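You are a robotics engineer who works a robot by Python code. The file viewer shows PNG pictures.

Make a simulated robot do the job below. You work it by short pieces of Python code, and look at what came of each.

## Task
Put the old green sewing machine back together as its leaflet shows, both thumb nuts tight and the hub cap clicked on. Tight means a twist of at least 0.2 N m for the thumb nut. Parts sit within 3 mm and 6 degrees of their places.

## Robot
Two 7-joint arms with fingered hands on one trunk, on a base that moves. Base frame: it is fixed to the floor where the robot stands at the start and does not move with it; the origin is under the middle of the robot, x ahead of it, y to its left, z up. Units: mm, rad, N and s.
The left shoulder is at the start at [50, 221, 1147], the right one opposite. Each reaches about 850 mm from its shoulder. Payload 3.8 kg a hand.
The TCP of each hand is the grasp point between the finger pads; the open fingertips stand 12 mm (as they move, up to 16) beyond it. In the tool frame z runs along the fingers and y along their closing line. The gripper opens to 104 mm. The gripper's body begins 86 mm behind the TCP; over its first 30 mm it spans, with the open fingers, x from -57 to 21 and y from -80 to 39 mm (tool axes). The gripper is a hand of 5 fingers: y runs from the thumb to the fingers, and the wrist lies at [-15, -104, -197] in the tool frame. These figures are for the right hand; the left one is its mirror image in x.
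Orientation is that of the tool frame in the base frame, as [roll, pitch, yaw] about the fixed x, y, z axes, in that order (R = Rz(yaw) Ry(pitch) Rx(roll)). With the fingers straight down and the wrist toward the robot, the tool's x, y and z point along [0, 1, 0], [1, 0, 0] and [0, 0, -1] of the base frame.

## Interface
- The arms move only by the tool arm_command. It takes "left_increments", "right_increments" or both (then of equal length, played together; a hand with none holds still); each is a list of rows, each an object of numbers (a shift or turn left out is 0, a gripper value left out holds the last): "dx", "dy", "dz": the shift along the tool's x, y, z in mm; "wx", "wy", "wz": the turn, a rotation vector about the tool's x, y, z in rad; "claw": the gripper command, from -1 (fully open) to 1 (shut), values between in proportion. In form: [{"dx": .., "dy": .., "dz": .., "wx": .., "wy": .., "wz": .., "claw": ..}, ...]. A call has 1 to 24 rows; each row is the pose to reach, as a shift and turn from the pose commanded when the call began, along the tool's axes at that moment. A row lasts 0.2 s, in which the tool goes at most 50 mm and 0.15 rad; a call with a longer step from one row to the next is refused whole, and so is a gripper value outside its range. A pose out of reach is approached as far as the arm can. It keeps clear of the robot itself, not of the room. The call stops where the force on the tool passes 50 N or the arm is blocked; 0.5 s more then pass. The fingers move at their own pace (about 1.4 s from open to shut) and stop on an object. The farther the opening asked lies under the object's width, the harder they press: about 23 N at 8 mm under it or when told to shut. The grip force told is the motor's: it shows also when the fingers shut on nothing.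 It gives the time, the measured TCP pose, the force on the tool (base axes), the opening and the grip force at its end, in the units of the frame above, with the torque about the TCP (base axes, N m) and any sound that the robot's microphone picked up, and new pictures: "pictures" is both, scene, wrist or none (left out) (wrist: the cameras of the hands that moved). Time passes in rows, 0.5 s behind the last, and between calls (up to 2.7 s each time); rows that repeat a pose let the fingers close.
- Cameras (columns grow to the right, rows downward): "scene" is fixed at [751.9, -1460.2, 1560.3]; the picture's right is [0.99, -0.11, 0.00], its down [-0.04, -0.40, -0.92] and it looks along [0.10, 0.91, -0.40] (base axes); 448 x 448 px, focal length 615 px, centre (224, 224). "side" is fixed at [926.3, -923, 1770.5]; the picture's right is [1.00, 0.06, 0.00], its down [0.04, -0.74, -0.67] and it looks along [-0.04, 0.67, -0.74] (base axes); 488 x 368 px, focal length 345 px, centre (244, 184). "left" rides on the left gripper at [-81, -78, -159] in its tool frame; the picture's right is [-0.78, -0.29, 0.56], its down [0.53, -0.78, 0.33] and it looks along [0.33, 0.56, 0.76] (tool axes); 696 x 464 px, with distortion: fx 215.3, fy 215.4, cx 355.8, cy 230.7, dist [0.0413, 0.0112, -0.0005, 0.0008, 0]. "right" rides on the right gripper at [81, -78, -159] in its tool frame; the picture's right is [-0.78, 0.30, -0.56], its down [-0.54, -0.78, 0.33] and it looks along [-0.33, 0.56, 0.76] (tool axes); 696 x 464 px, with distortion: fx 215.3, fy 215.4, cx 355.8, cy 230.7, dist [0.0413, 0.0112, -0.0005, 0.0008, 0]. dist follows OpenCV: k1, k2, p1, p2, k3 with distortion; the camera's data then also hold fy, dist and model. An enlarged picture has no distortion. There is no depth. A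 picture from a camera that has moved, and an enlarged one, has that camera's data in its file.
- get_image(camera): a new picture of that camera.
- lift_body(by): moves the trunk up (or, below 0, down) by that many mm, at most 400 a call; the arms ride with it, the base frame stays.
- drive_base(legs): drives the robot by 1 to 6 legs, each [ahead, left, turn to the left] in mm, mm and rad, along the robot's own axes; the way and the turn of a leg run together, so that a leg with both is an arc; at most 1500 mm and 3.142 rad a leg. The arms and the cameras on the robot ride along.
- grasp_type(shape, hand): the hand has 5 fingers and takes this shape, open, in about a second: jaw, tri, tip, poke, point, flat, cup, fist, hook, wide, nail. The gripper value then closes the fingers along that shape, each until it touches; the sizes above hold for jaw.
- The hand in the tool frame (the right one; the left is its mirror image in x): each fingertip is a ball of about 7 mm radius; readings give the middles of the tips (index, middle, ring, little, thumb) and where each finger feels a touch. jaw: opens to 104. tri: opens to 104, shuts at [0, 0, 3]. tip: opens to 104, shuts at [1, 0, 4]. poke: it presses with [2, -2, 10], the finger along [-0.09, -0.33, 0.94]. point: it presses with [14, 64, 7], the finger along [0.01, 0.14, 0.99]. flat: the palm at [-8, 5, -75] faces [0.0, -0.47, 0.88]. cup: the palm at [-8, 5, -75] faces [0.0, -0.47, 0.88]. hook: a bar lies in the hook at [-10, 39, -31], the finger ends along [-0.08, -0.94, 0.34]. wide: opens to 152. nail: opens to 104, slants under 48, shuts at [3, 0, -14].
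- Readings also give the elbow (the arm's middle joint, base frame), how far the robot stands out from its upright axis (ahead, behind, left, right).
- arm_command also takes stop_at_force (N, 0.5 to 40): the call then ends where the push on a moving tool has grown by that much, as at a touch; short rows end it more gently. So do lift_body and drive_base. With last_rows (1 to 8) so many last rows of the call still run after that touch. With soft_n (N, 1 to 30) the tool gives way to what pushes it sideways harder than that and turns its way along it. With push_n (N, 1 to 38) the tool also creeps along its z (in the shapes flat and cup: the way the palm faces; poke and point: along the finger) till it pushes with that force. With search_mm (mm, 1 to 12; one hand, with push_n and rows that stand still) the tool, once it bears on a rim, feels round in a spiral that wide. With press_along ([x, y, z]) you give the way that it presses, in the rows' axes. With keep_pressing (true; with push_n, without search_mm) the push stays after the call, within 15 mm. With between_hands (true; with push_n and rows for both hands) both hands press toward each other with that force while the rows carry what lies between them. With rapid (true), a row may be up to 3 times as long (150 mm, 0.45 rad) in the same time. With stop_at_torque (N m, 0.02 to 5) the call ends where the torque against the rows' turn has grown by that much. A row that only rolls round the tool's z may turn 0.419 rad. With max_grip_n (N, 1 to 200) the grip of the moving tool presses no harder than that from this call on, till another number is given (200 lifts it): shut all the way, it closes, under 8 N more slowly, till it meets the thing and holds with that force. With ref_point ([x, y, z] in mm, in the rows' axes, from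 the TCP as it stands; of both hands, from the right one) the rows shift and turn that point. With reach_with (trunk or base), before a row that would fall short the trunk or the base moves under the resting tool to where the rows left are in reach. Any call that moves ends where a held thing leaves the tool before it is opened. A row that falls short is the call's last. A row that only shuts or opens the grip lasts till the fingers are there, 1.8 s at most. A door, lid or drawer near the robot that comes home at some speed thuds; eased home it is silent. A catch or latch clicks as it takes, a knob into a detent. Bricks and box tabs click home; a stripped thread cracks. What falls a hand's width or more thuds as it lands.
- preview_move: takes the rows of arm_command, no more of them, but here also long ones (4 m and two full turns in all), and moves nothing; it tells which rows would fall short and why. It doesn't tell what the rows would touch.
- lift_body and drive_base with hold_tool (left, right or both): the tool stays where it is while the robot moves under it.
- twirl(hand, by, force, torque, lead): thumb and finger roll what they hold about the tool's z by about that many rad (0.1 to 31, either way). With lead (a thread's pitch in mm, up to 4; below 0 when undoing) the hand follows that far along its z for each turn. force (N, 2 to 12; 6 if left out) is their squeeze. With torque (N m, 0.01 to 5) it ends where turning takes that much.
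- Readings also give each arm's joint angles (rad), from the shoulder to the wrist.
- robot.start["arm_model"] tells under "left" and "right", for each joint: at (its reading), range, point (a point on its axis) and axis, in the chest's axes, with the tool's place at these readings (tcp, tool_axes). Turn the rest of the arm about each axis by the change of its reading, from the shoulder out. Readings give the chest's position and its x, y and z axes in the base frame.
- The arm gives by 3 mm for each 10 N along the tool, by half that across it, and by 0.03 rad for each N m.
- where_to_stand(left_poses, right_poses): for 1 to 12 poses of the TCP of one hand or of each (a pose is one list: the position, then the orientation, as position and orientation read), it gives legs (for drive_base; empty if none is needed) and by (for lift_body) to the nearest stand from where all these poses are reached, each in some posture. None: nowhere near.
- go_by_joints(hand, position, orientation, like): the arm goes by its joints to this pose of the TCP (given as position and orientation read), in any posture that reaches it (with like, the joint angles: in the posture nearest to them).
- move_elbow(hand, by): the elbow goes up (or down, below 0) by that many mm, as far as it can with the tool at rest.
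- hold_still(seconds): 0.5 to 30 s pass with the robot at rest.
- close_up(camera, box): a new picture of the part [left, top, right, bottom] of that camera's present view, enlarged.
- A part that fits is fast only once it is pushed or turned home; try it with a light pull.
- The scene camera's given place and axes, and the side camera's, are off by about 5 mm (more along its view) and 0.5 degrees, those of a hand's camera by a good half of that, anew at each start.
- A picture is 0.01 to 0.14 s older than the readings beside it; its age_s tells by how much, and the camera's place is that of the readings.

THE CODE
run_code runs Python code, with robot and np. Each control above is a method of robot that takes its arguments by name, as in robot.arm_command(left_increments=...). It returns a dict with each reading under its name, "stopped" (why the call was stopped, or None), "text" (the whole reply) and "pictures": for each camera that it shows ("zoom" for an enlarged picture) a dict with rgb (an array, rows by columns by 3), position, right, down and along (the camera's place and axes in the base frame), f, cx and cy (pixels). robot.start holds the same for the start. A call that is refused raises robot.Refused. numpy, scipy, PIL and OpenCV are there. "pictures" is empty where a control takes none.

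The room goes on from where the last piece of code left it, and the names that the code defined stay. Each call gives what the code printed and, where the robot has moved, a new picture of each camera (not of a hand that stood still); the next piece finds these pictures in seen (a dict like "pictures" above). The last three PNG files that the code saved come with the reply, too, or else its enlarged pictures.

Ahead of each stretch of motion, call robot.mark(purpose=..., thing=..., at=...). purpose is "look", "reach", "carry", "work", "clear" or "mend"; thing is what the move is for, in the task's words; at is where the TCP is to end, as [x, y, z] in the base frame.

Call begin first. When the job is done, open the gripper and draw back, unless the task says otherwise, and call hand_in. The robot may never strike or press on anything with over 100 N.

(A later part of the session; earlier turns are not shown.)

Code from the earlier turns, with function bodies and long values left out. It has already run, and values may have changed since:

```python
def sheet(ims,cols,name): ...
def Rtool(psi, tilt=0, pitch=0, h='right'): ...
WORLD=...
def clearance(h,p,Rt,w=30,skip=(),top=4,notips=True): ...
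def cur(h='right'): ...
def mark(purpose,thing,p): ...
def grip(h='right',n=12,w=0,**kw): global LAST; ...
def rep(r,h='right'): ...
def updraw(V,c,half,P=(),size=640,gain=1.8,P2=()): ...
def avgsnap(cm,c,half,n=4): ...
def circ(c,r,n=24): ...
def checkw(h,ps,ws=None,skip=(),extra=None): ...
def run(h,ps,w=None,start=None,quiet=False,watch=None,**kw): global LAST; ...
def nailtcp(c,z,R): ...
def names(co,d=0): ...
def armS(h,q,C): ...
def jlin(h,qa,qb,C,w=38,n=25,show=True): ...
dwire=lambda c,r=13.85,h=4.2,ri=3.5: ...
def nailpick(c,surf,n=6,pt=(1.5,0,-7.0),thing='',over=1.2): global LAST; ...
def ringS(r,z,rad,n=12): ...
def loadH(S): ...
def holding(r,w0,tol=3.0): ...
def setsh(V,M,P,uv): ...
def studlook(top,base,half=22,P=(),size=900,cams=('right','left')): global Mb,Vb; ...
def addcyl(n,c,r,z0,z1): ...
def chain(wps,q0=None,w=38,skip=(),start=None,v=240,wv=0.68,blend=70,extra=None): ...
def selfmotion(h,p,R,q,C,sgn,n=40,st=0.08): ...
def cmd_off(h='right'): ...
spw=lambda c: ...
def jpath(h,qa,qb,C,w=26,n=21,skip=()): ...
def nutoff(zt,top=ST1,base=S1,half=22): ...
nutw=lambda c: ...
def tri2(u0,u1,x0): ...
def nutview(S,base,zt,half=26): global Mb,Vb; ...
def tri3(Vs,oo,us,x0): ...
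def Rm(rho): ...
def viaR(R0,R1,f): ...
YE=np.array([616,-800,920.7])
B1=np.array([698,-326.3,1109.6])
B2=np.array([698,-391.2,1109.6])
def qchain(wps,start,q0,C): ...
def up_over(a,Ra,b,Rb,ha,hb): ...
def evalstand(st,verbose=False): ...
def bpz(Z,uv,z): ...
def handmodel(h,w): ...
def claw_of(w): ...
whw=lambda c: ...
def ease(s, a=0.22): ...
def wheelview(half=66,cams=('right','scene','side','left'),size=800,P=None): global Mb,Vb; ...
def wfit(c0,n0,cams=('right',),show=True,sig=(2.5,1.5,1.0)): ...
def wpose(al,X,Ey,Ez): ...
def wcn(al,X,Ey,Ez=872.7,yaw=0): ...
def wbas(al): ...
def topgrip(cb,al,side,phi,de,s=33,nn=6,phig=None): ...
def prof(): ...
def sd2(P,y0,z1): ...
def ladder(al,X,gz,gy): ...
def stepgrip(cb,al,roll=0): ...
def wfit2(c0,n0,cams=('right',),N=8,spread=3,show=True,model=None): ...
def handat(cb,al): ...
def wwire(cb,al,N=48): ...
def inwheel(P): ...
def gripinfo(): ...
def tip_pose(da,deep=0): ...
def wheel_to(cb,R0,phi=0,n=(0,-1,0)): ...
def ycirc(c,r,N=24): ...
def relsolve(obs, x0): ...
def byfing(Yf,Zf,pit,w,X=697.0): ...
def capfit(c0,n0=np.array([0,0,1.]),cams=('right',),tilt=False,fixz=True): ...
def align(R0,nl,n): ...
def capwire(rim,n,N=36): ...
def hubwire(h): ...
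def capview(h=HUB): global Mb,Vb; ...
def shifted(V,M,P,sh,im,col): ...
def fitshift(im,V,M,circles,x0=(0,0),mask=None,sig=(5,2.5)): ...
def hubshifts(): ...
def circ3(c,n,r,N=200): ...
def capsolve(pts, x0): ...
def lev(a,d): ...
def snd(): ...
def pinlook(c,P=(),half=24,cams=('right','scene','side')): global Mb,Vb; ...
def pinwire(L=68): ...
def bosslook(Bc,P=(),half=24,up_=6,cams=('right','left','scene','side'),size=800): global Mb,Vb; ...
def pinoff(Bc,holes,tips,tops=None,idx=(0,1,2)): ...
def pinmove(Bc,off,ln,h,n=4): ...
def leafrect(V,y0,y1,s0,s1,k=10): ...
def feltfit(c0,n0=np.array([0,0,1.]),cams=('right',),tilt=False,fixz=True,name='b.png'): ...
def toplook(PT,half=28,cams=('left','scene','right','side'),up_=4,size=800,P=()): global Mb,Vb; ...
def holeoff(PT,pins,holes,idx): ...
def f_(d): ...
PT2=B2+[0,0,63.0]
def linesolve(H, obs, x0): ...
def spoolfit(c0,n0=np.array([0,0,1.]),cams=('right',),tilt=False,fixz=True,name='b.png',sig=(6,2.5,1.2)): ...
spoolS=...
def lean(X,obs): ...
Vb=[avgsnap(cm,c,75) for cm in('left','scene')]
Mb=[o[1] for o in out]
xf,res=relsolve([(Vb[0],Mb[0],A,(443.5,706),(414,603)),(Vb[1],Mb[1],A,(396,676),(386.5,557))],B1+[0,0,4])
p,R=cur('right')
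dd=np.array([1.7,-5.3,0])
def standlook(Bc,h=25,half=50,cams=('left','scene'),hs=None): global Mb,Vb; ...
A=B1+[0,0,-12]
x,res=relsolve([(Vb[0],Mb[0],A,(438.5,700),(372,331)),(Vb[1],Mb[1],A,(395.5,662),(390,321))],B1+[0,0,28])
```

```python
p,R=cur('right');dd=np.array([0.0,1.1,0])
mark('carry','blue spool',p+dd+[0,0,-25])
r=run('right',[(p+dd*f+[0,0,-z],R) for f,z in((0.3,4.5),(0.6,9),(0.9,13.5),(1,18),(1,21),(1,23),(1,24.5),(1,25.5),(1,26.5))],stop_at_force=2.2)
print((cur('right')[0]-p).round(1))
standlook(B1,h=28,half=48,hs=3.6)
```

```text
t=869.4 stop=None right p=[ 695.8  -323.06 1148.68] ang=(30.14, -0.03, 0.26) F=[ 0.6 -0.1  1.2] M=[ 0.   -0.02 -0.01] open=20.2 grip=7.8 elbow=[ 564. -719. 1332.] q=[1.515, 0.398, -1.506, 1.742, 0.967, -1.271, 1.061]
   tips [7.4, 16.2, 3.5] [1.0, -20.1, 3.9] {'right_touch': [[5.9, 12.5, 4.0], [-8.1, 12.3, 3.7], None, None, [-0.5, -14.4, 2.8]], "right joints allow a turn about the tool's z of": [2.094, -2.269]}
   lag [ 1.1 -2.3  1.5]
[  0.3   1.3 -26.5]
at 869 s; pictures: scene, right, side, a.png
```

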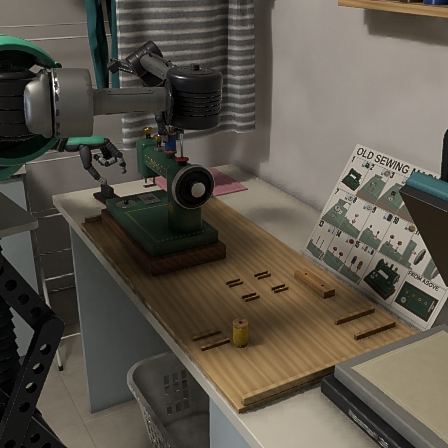

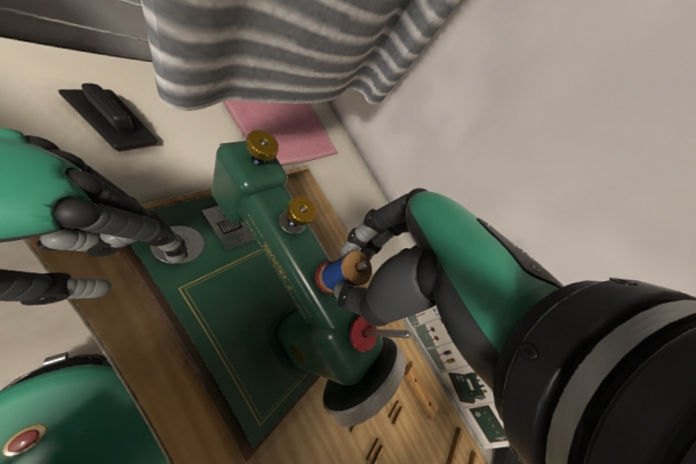

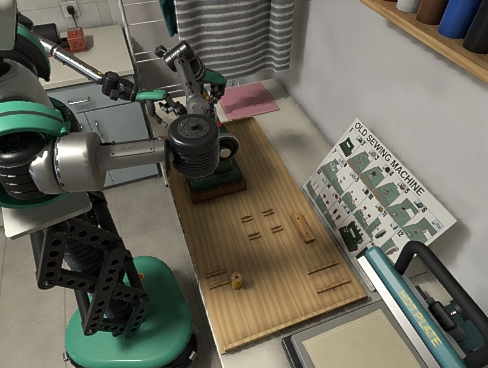

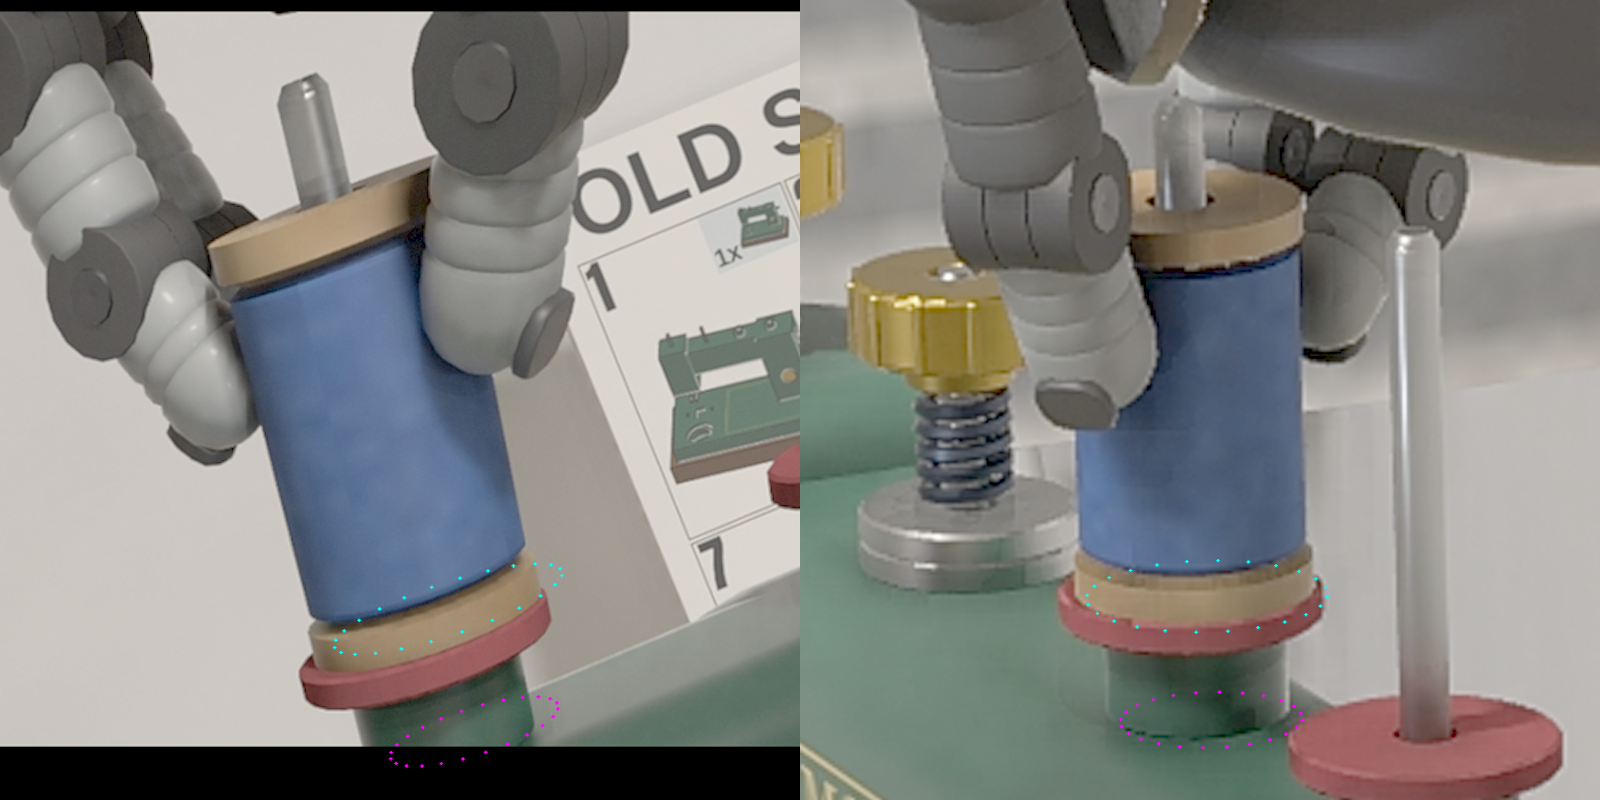

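```python
p,R=cur('right')
mark('clear','blue spool',p+[0,0,60])
LAST=robot.arm_command(right_increments=[{'claw':claw_of(44)}]);rep(LAST,'right')
addcyl('blue',B1,14.6,1113,1161.6)
p,R=cur('right');Rg=Rtool(12,0)
wps=[(p+[0,0,72],R),(np.array([745,-440,1228.]),Rtool(25,0)),(np.array([735,-650,1140.]),Rtool(16,0)),(YE+[12,10,85],Rg),(YE+[0,0,26],Rg)]
ps,Q,info=chain(wps,w=44,blend=30);print(info)
checkw('right',ps)
for q,(a,b) in zip(Q,ps): print(a.round(0),q.round(2))
standlook(B1,h=28,half=48,hs=3.6)
```

```text
t=871.1 stop=None right p=[ 695.28 -323.7  1148.79] ang=(30.04, 0.03, 0.21) F=[-0.8 -0.5 -0.8] M=[ 0.01 -0.02  0.05] open=43.7 grip=0.1 elbow=[ 564. -719. 1332.] q=[1.515, 0.398, -1.506, 1.742, 0.965, -1.271, 1.061]
   tips [7.5, 29.1, 3.8] [0.0, -29.5, 2.8] {'right_mean force': [0.12, 0.02, 0.24], "right joints allow a turn about the tool's z of": [2.094, -2.269]}
   lag [ 1.4 -1.4  1. ]
{'n': 21, 'err': 0.0, 'm': 0.28, 'dq': 0.14, 'q6min': 0.42, 'arm': (164, 'pin2'), 'hand': ('tips/yellow', 19.8), 'end': [1.14, 1.74, -1.88, 2.12, 0.48, -0.42, 1.05]}
21 rows; hand [4, 7, 21, 46, 41, 64, 91, 86, 104, 136, 169, 190, 174, 133, 97, 63, 38, 26, 21, 20, 19] ('tips/blue', 4.1) arm (164, 'pin2') ikerr 0.0 margin 0.27 end [ 1.15  1.75 -1.87  2.13  0.5  -0.42  1.03]
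  steps 47 0.033 every row is in reach
[ 695. -324. 1154.] [ 1.52  0.39 -1.51  1.74  0.97 -1.28  1.06]
[ 695. -324. 1168.] [ 1.54  0.39 -1.49  1.74  0.99 -1.29  1.05]
[ 695. -324. 1196.] [ 1.58  0.39 -1.46  1.73  1.04 -1.33  1.03]
[ 704. -344. 1222.] [ 1.61  0.44 -1.42  1.74  1.09 -1.36  0.99]
[ 722. -387. 1225.] [ 1.61  0.56 -1.4   1.78  1.12 -1.35  0.95]
[ 739. -430. 1226.] [ 1.6   0.67 -1.39  1.81  1.14 -1.34  0.89]
[ 743. -474. 1214.] [ 1.57  0.8  -1.39  1.88  1.14 -1.31  0.87]
[ 741. -517. 1196.] [ 1.53  0.94 -1.4   1.96  1.12 -1.27  0.86]
[ 739. -560. 1178.] [ 1.49  1.07 -1.41  2.02  1.11 -1.21  0.84]
[ 737. -604. 1159.] [ 1.45  1.2  -1.42  2.06  1.1  -1.15  0.8 ]
[ 733. -645. 1140.] [ 1.41  1.33 -1.43  2.09  1.1  -1.07  0.76]
[ 714. -678. 1114.] [ 1.36  1.45 -1.47  2.15  1.06 -0.98  0.76]
[ 691. -707. 1085.] [ 1.3   1.57 -1.52  2.2   1.   -0.87  0.76]
[ 669. -737. 1057.] [ 1.24  1.68 -1.57  2.23  0.94 -0.76  0.77]
[ 646. -767. 1028.] [ 1.19  1.77 -1.64  2.24  0.86 -0.63  0.78]
[ 627. -790.  995.] [ 1.14  1.8  -1.73  2.21  0.74 -0.51  0.84]
[ 621. -796.  969.] [ 1.14  1.77 -1.81  2.16  0.61 -0.46  0.94]
[ 618. -799.  955.] [ 1.14  1.75 -1.85  2.14  0.53 -0.43  1.  ]
[ 617. -800.  950.] [ 1.14  1.75 -1.87  2.13  0.5  -0.42  1.03]
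[ 616. -800.  947.] [ 1.14  1.74 -1.88  2.12  0.49 -0.42  1.04]
[ 616. -800.  947.] [ 1.14  1.74 -1.88  2.12  0.48 -0.42  1.05]
at 871 s; pictures: scene, right, side, a.png
```

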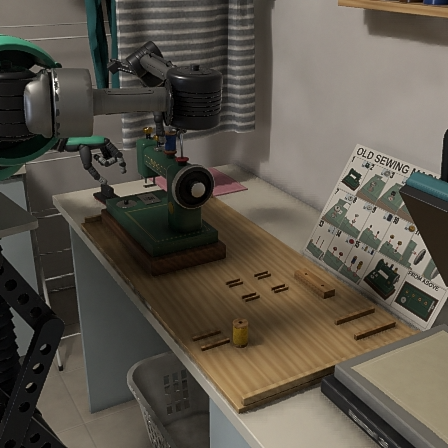

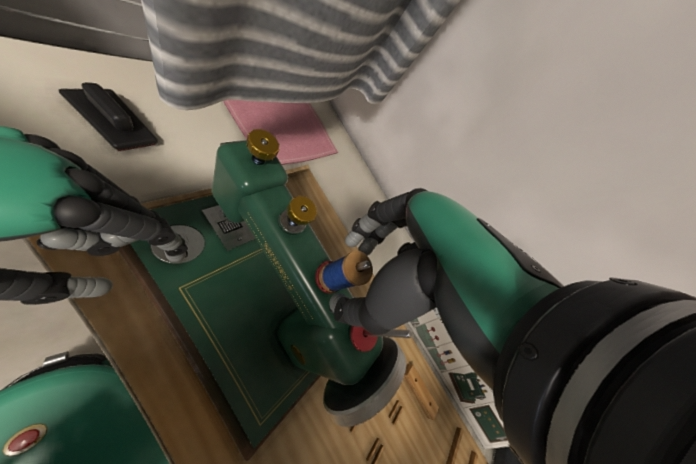

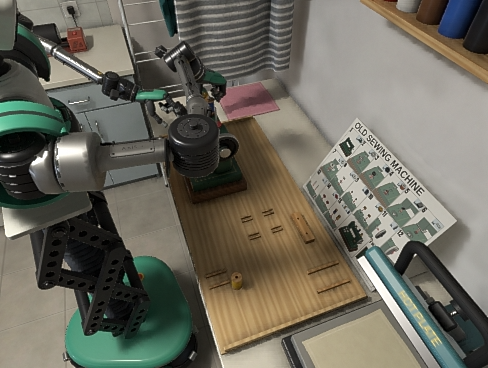

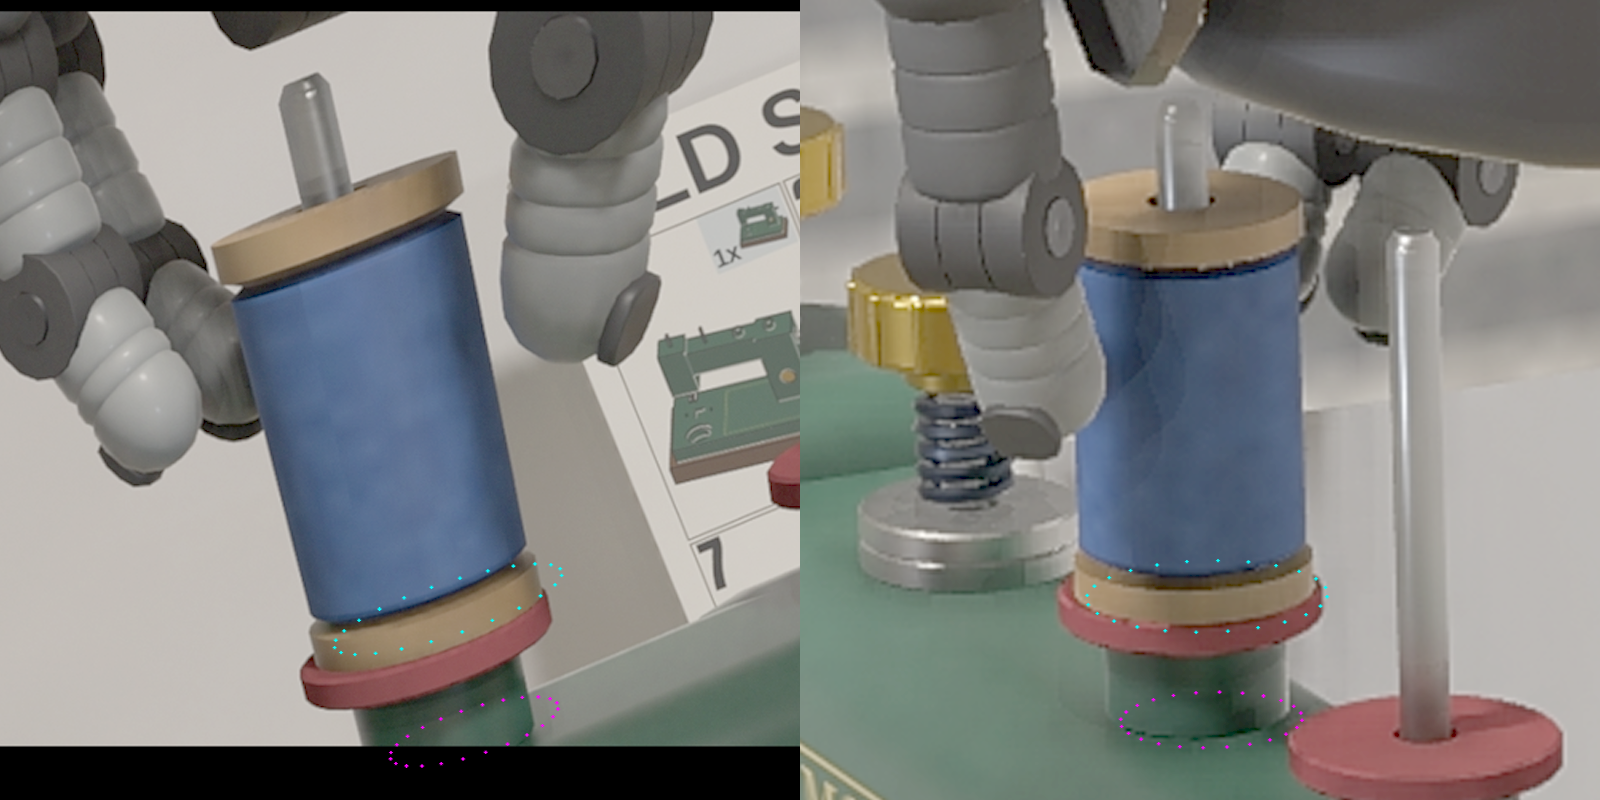

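```python
ps2=ps[:-2]+[ps[-1]]
mark('reach','yellow spool',ps[-1][0])
r=run('right',ps2,w=50,watch=0.5)
cS,_=spoolfit(YE)
```

```text
t=875.6 stop=None right p=[ 618.84 -799.3   948.01] ang=(12.18, 0.17, -0.22) F=[0.2 0.  0.2] M=[-0.05 -0.01 -0.02] open=48.5 grip=0.1 elbow=[ 296. -974. 1350.] q=[1.178, 1.759, -1.885, 2.133, 0.56, -0.431, 0.965]
   tips [8.4, 32.5, 3.4] [-0.4, -33.2, 2.7] {"right joints allow a turn about the tool's z of": [2.269, 0.0]}
   lag [-0.1 -2.4 -0.2]
('right',) [ 615.5 -797.8  920.7] [0. 0. 1.] tool [ 2.2 -2.8 27.3] [-0.003 -0.004 -1.   ]
at 876 s; pictures: scene, right, side, b.png
```

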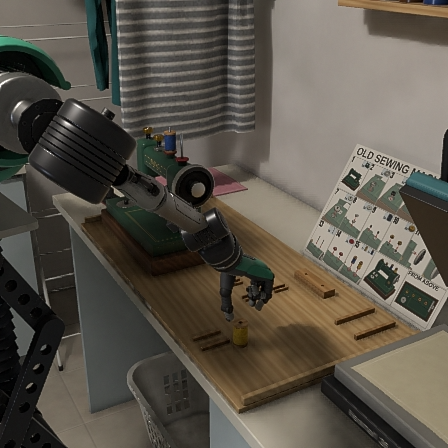

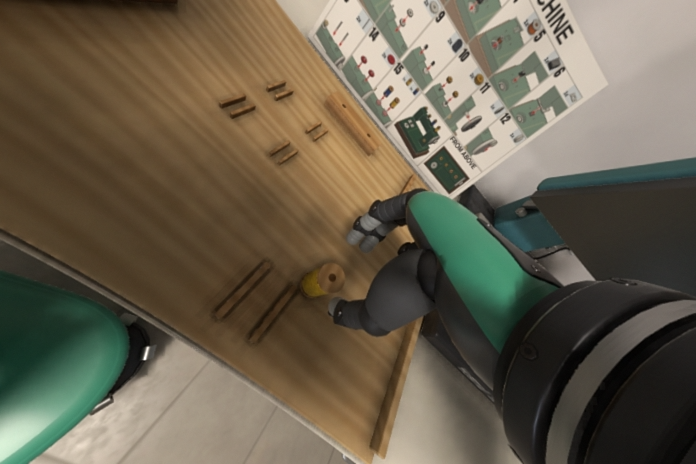

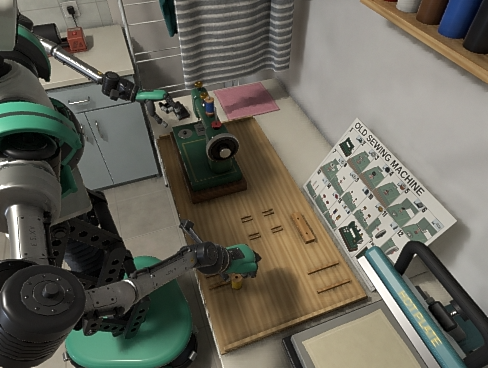

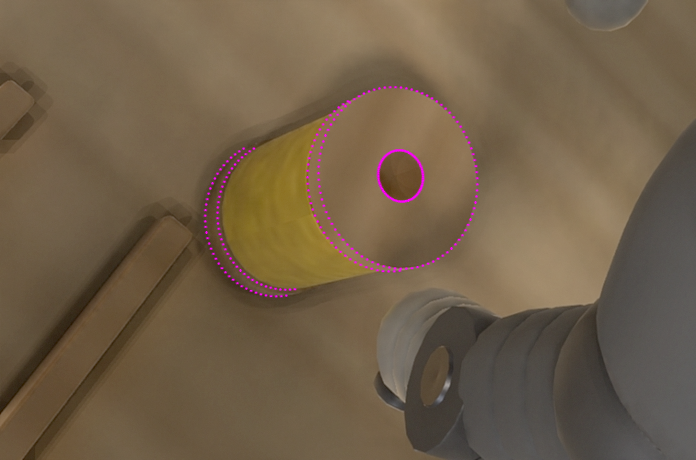

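```python
p,R=cur('right');Rg=Rtool(12,0)
pg=cS+[0,0,-10.5]-Rg@np.array([0,0.7,0])+[0.5,0.5,0]
mark('reach','yellow spool',pg)
d=pg-p
ps=[(p+d*np.array([min(1,f*1.8),min(1,f*1.8),f]),Rg) for f in(0.15,0.42,0.7,0.9,1.0)]
r=run('right',ps,w=45)
cS2,_=spoolfit(cS)
```

```text
t=877.1 stop=None right p=[ 616.48 -797.96  910.08] ang=(12.07, -0.2, 0.07) F=[-0.6  0.2  0.5] M=[-0.04 -0.01  0.  ] open=45.7 grip=0.1 elbow=[ 322. -972. 1335.] q=[1.194, 1.669, -2.009, 2.047, 0.288, -0.379, 1.236]
   tips [7.5, 28.9, 3.8] [0.0, -31.3, 3.5] {"right joints allow a turn about the tool's z of": [2.269, -0.175]}
   lag [-1.  -1.7  0.3]
('right',) [ 616.4 -798.6  920.7] [0. 0. 1.] tool [ -0.6  -0.2 -10.6] [ 0.004  0.001 -1.   ]
at 877 s; pictures: scene, right, side, b.png
```

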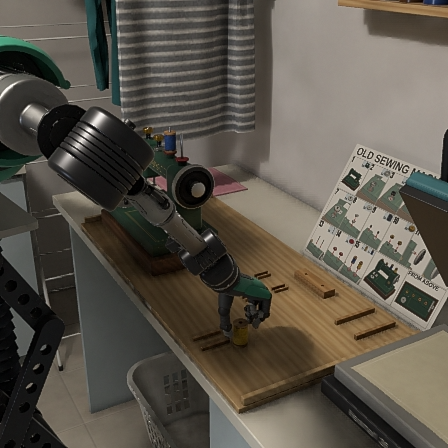

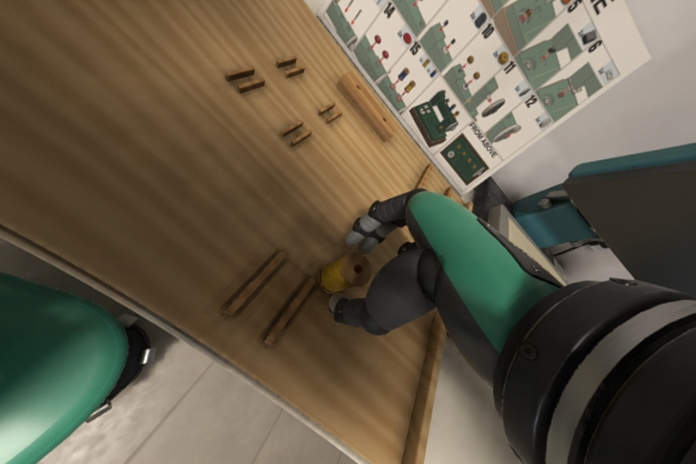

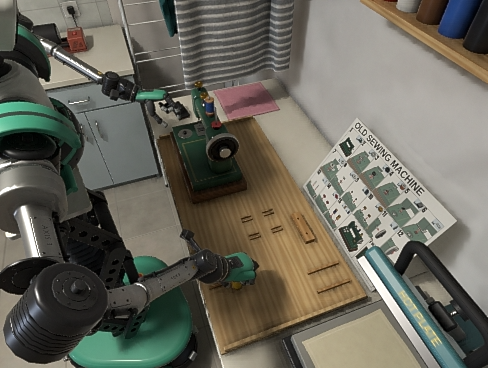

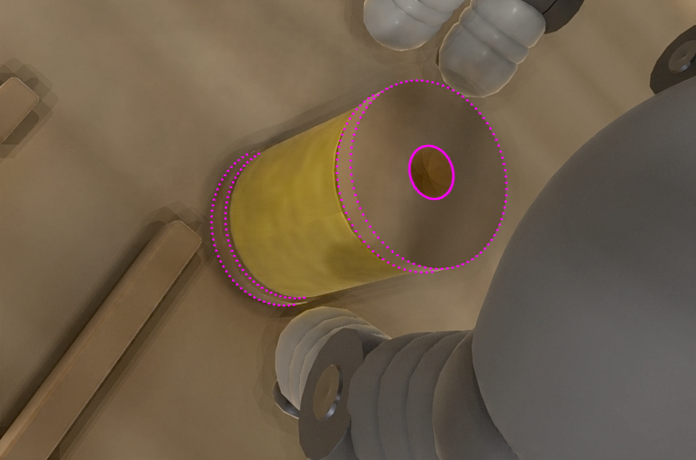

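```python
r=grip('right',n=7.5,w=0)
cS3,nS3=spoolfit(cS2,tilt=True,sig=(4,2.5,1.2))
p,R=cur('right');Sl=R.T@(cS3-p)
yelW=WORLD.pop('yellow')
Rb=Rtool(25,0)
PT2a=B2+[-0.5,2.5,63]
ph=PT2a+[0,0,48+9]-Rb@np.array([-0.5,1.3,-10.])
wps=[(p+[0,0,60],R),(np.array([690,-735,1060.]),Rtool(15,0)),(np.array([745,-610,1205.]),Rtool(20,0)),(np.array([728,-480,1258.]),Rb),(ph+[3,-10,26],Rb),(ph,Rb)]
ps,Q,info=chain(wps,w=21,v=220,blend=50);print(info)
checkw('right',ps,extra=spoolS)
print(clearance('right',B2+[0,0,41],Rb,44,('pin2',),top=4))
for q,(a,b) in zip(Q,ps): print(a.round(0),q.round(2))
```

```text
t=878.6 stop=None right p=[ 616.46 -797.96  909.87] ang=(12.08, -0.2, 0.05) F=[-1.3 -0.3  0.2] M=[ 0.01 -0.    0.01] open=21.8 grip=7.7 elbow=[ 322. -972. 1335.] q=[1.194, 1.667, -2.009, 2.047, 0.288, -0.379, 1.236]
   tips [9.5, 17.5, 4.4] [1.1, -20.2, 3.3] {'right_mean force': [-0.08, -0.06, 0.0], 'right_touch': [[6.9, 12.1, 4.3], [-5.9, 10.6, 2.9], None, None, [2.2, -15.4, 2.8]], "right joints allow a turn about the tool's z of": [2.269, -0.175]}
   lag [-1.3 -2.   0.4]
('right',) [ 617.3 -798.   920.7] [-0.014  0.015  1.   ] tool [ -0.2   0.8 -10.8] [ 0.021 -0.01  -1.   ]
{'n': 21, 'err': 0.1, 'm': 0.32, 'dq': 0.19, 'q6min': 0.39, 'arm': (192, 'presslid'), 'hand': ('tips/pin2', 38.2), 'end': [1.62, 0.57, -1.43, 1.89, 1.1, -1.39, 1.07]}
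21 rows; hand [5, 19, 47, 80, 109, 138, 164, 191, 176, 159, 146, 125, 108, 102, 72, 43, 30, 19, 13, 11, 10] ('load/board', 5.8) arm (190, 'presslid') ikerr 0.1 margin 0.31 end [ 1.62  0.57 -1.41  1.88  1.1  -1.41  1.06]
  steps 42 0.026 every row is in reach
[('tips/felt2', 28.3), ('index/blue', 34.1), ('tips/blue', 34.1), ('tips/boss2', 34.3)]
[ 616. -798.  915.] [ 1.19  1.66 -2.01  2.05  0.29 -0.39  1.24]
[ 616. -798.  929.] [ 1.19  1.7  -1.97  2.08  0.38 -0.4   1.15]
[ 618. -797.  956.] [ 1.19  1.76 -1.89  2.14  0.55 -0.44  0.98]
[ 633. -784.  990.] [ 1.19  1.77 -1.78  2.19  0.73 -0.52  0.84]
[ 656. -764. 1019.] [ 1.22  1.72 -1.69  2.19  0.86 -0.62  0.76]
[ 678. -743. 1048.] [ 1.27  1.65 -1.61  2.18  0.96 -0.72  0.71]
[ 696. -719. 1078.] [ 1.32  1.58 -1.55  2.17  1.03 -0.82  0.69]
[ 708. -693. 1108.] [ 1.37  1.51 -1.5   2.16  1.09 -0.93  0.69]
[ 720. -667. 1139.] [ 1.42  1.42 -1.45  2.13  1.14 -1.02  0.69]
[ 732. -640. 1170.] [ 1.47  1.32 -1.41  2.09  1.19 -1.11  0.69]
[ 740. -611. 1197.] [ 1.52  1.22 -1.38  2.04  1.22 -1.19  0.7 ]
[ 740. -576. 1218.] [ 1.56  1.11 -1.36  2.01  1.23 -1.26  0.74]
[ 736. -538. 1234.] [ 1.6   1.   -1.36  1.98  1.23 -1.31  0.78]
[ 730. -499. 1249.] [ 1.63  0.88 -1.35  1.94  1.23 -1.35  0.83]
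[ 720. -460. 1253.] [ 1.65  0.77 -1.36  1.92  1.21 -1.39  0.89]
[ 707. -420. 1249.] [ 1.65  0.66 -1.38  1.89  1.17 -1.41  0.98]
[ 699. -398. 1240.] [ 1.65  0.59 -1.4   1.88  1.14 -1.41  1.03]
[ 697. -392. 1228.] [ 1.63  0.58 -1.42  1.88  1.11 -1.4   1.05]
[ 696. -390. 1222.] [ 1.62  0.58 -1.42  1.89  1.1  -1.4   1.06]
[ 696. -389. 1220.] [ 1.62  0.58 -1.43  1.89  1.1  -1.39  1.06]
[ 696. -389. 1220.] [ 1.62  0.57 -1.43  1.89  1.1  -1.39  1.07]
at 879 s; pictures: scene, right, side, b.png
```

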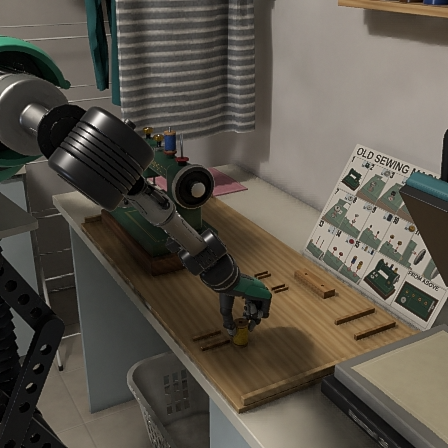

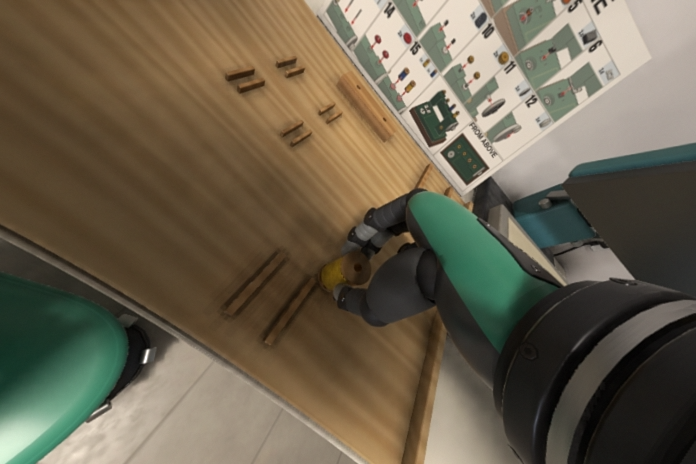

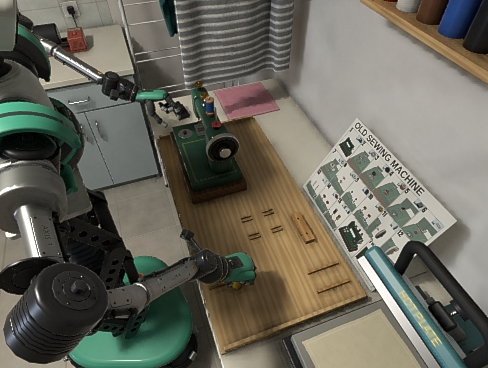

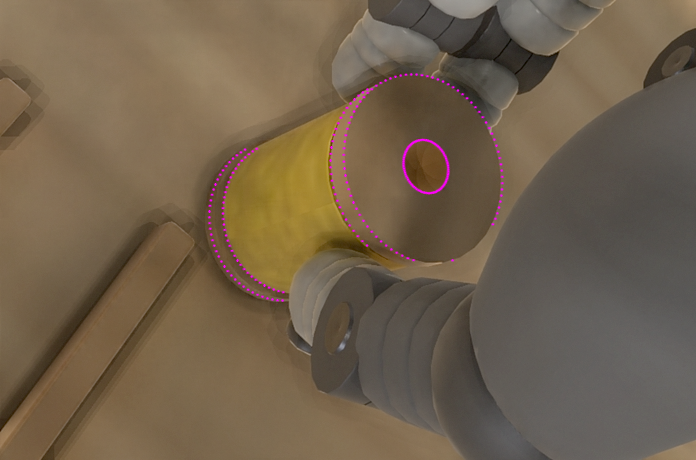

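```python
ps=[(a+np.array([1.8,0.3,0])*min(1,i/10),b) for i,(a,b) in enumerate(ps)];ps=ps[:-2]+[ps[-1]]
mark('carry','yellow spool',ps[-1][0])
r=run('right',ps[:2])
p,R=cur('right')
c_,n_=spoolfit(p+R@Sl,tilt=True,fixz=False,sig=(2.5,1.2),name=None)
ok=np.linalg.norm(R.T@(c_-p)-Sl)<2.8 and n_[2]>0.997 and r['right_finger_force']>4
print(ok)
if ok:
    r=run('right',ps[2:],start=ps[1],watch=0.5)
    toplook(PT2,half=36,up_=10)
```

```text
t=879.6 stop=None right p=[ 616.15 -797.98  927.08] ang=(12.12, -0.19, 0.05) F=[ 0.3  1.1 -0.8] M=[-0.02 -0.01  0.03] open=20.5 grip=8.1 elbow=[ 307. -973. 1340.] q=[1.18, 1.716, -1.95, 2.098, 0.405, -0.4, 1.115]
   tips [7.7, 15.9, 3.9] [1.0, -20.3, 3.2] {'right_touch': [[6.6, 11.1, 4.5], [-6.0, 11.1, 4.1], None, None, [1.6, -15.6, 2.4]], "right joints allow a turn about the tool's z of": [2.269, -0.175]}
   lag [-0.5 -1.9  1.9]
('right',) [ 617.2 -798.4  936.9] [-0.026  0.004  1.   ] tool [-0.6  1.  -9.8] [ 0.013 -0.023 -1.   ]
True
t=883.7 stop=None right p=[ 695.74 -390.39 1217.75] ang=(24.76, 0.2, 0.07) F=[-0.5  0.4  0.3] M=[ 0.03 -0.    0.  ] open=20.6 grip=7.6 elbow=[ 555. -771. 1361.] q=[1.611, 0.578, -1.412, 1.892, 1.091, -1.407, 1.065]
   tips [8.4, 16.9, 4.3] [1.0, -20.3, 3.2] {'right_touch': [[7.8, 11.2, 4.0], [-7.1, 11.3, 3.7], None, None, [1.9, -13.6, 2.3]], "right joints allow a turn about the tool's z of": [2.443, -2.443]}
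   lag [ 1.2 -0.2  2.3]
at 884 s; pictures: scene, right, side, a.png
```

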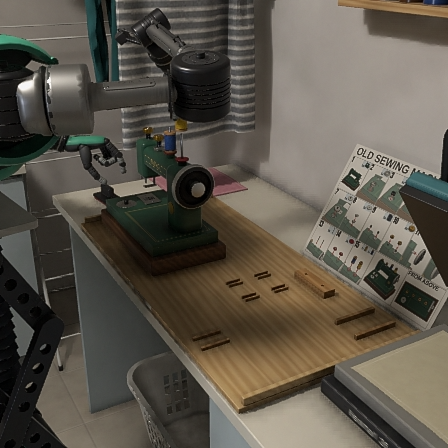

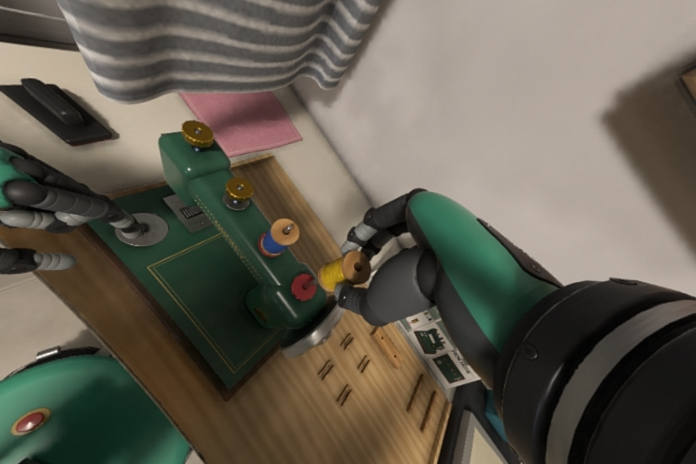

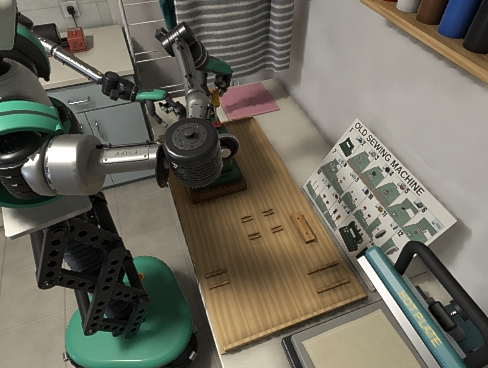

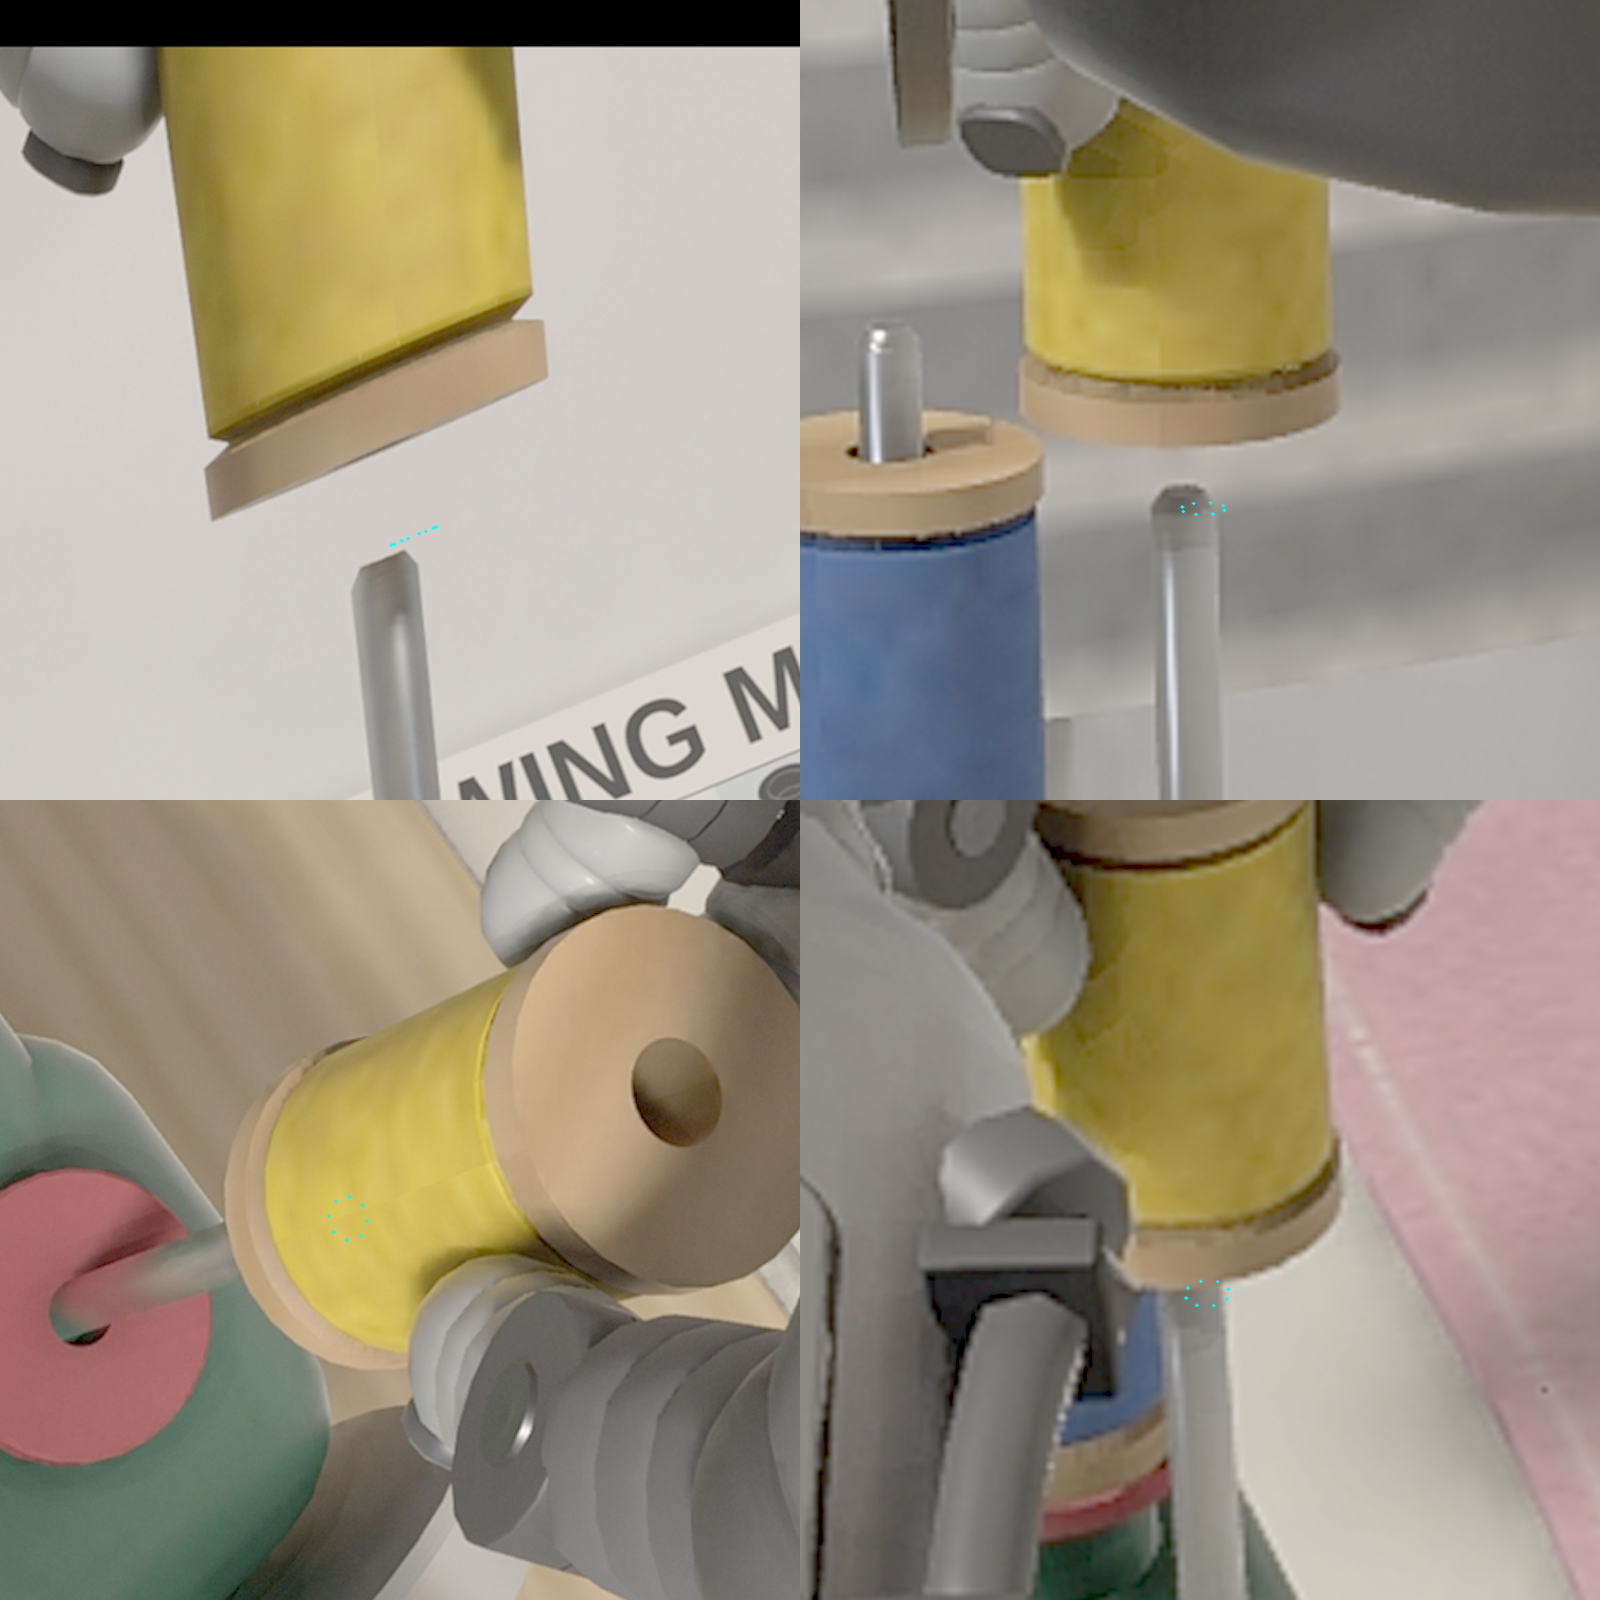

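```python
d=holeoff(PT2,[(382,559),(383,490)],[(380.5,448.5),(380,404)],(0,1))
lean(PT2+d,[(0,(371,365),(340,100)),(1,(378,350),(375.5,190))])
p,R=cur('right');dd=-d*[1,1,0]+[-0.4,-0.7,-(d[2]-2.8)];print(dd)
mark('carry','yellow spool',p+dd)
r=run('right',[(p+dd*[0.7,0.7,0.4],R),(p+dd,R)],stop_at_force=2)
print((cur('right')[0]-p).round(1))
toplook(PT2,half=26,up_=4,cams=('left','scene'))
```

```text
hole - pin top [-0.4 -0.6  8. ] [-0.08 -0.1   0.    0.11]
lean deg [1.1 0.9] [ 0. -0.]
[-2.2759572e-14 -1.0000000e-01 -5.2000000e+00]
t=884.4 stop=None right p=[ 696.08 -387.93 1213.4 ] ang=(24.6, 0.06, 0.18) F=[ 0.3 -0.   0.2] M=[-0.01 -0.02  0.  ] open=20.8 grip=7.5 elbow=[ 555. -770. 1359.] q=[1.604, 0.578, -1.417, 1.895, 1.08, -1.403, 1.072]
   tips [8.4, 16.9, 4.3] [-0.3, -18.6, 3.2] {'right_touch': [[8.4, 11.9, 4.0], [-6.6, 10.8, 4.6], None, None, [2.9, -14.4, 3.2]], "right joints allow a turn about the tool's z of": [2.443, -2.618]}
   lag [ 0.7 -2.6  1.7]
[ 0.3  2.5 -4.3]
at 884 s; pictures: scene, right, side, a.png
```

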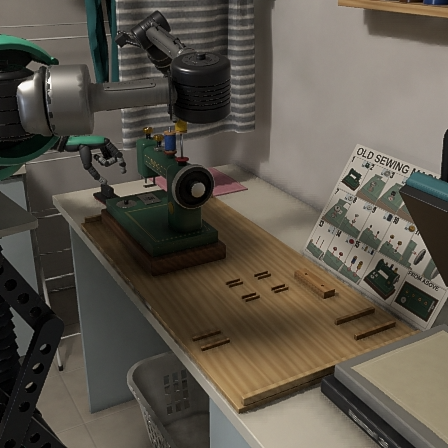

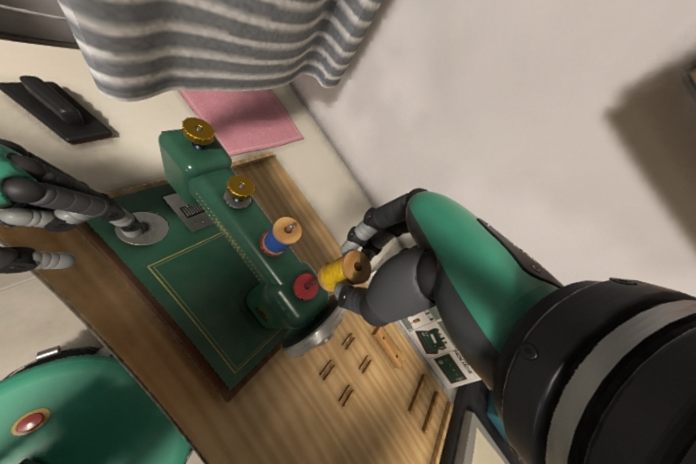

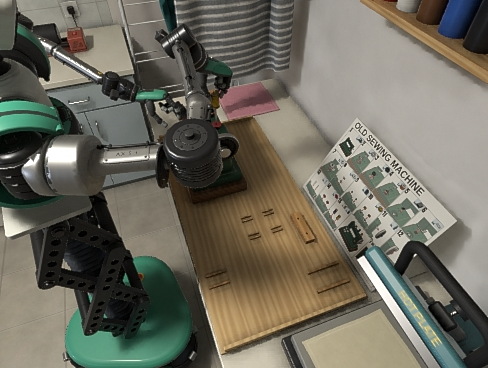

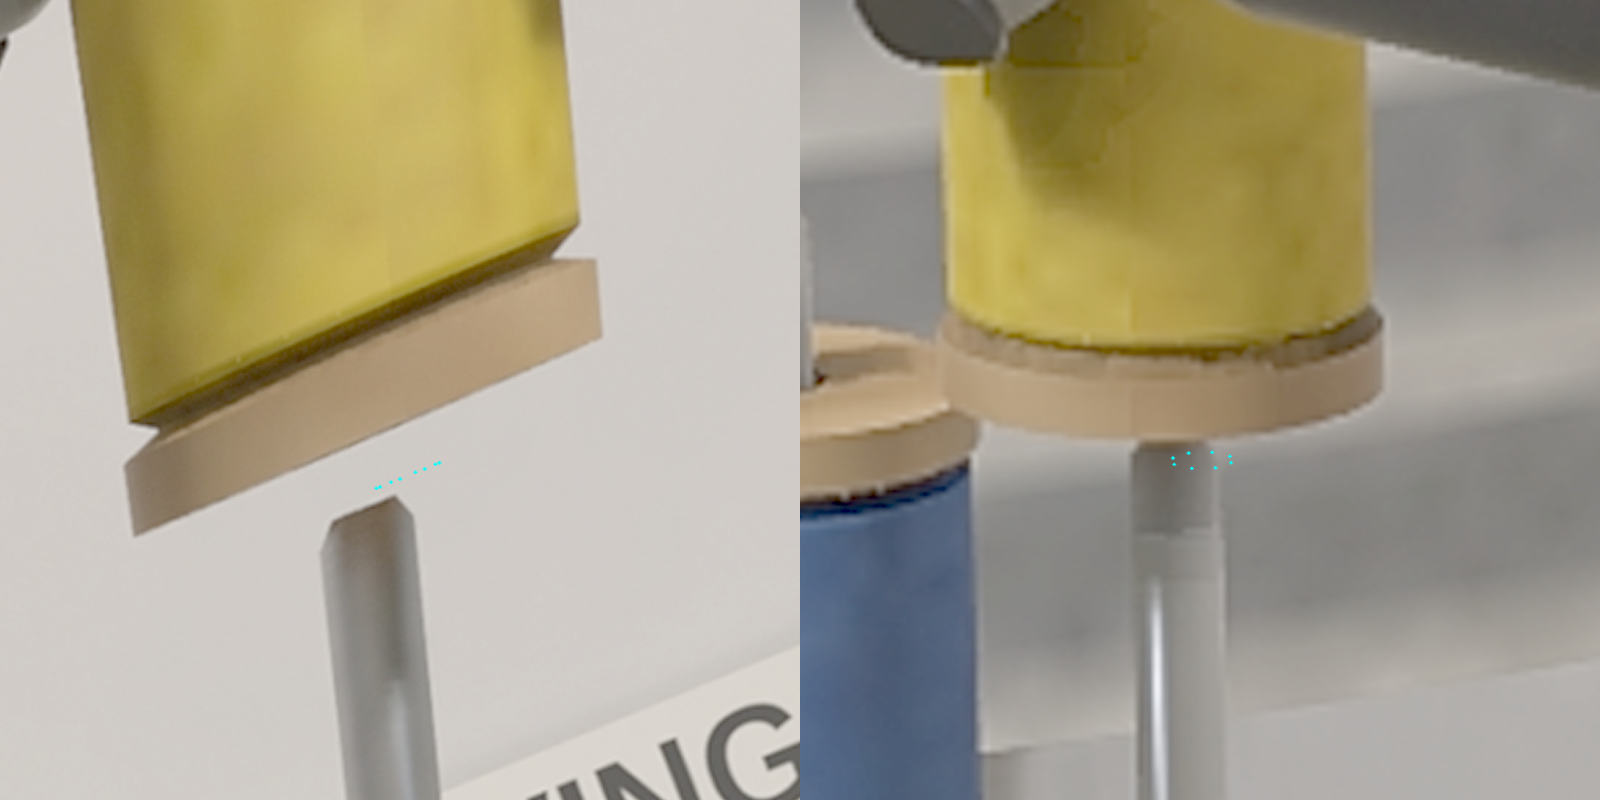

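```python
d=holeoff(PT2,[(364,508),(373,436)],[(369,437.5),(363,383)],(0,1))
p,R=cur('right');dd=-d*[1,1,0]+[0.1,0.2,0];print(dd)
if np.linalg.norm(d[:2])<1.7:
    mark('carry','yellow spool',p+dd+[0,0,-38])
    r=run('right',[(p+dd+[0,0,-z],R) for z in(1.5,4,7,11,15.5,20,24.5,29,33.5,38)],stop_at_force=2.0)
    print((cur('right')[0]-p).round(1))
    standlook(B2,h=20,half=45,hs=28)
```

```text
hole - pin top [-0.8 -0.3  3.6] [-0.07 -0.09 -0.    0.09]
[0.9 0.5 0. ]
t=886.8 stop=None right p=[ 697.56 -387.05 1176.98] ang=(24.68, 0.13, 0.17) F=[ 0.9 -0.   0. ] M=[-0.01  0.    0.  ] open=20.8 grip=7.8 elbow=[ 554. -771. 1342.] q=[1.539, 0.583, -1.456, 1.906, 1.002, -1.356, 1.096]
   tips [8.4, 16.9, 4.3] [-0.3, -18.6, 3.2] {'right_touch': [[8.5, 12.2, 4.6], [-7.5, 11.1, 4.1], None, None, [2.2, -13.4, 2.8]], "right joints allow a turn about the tool's z of": [2.618, -2.618]}
   lag [ 0.1 -2.8  0.1]
[  1.5   0.9 -36.4]
at 887 s; pictures: scene, right, side, a.png
```

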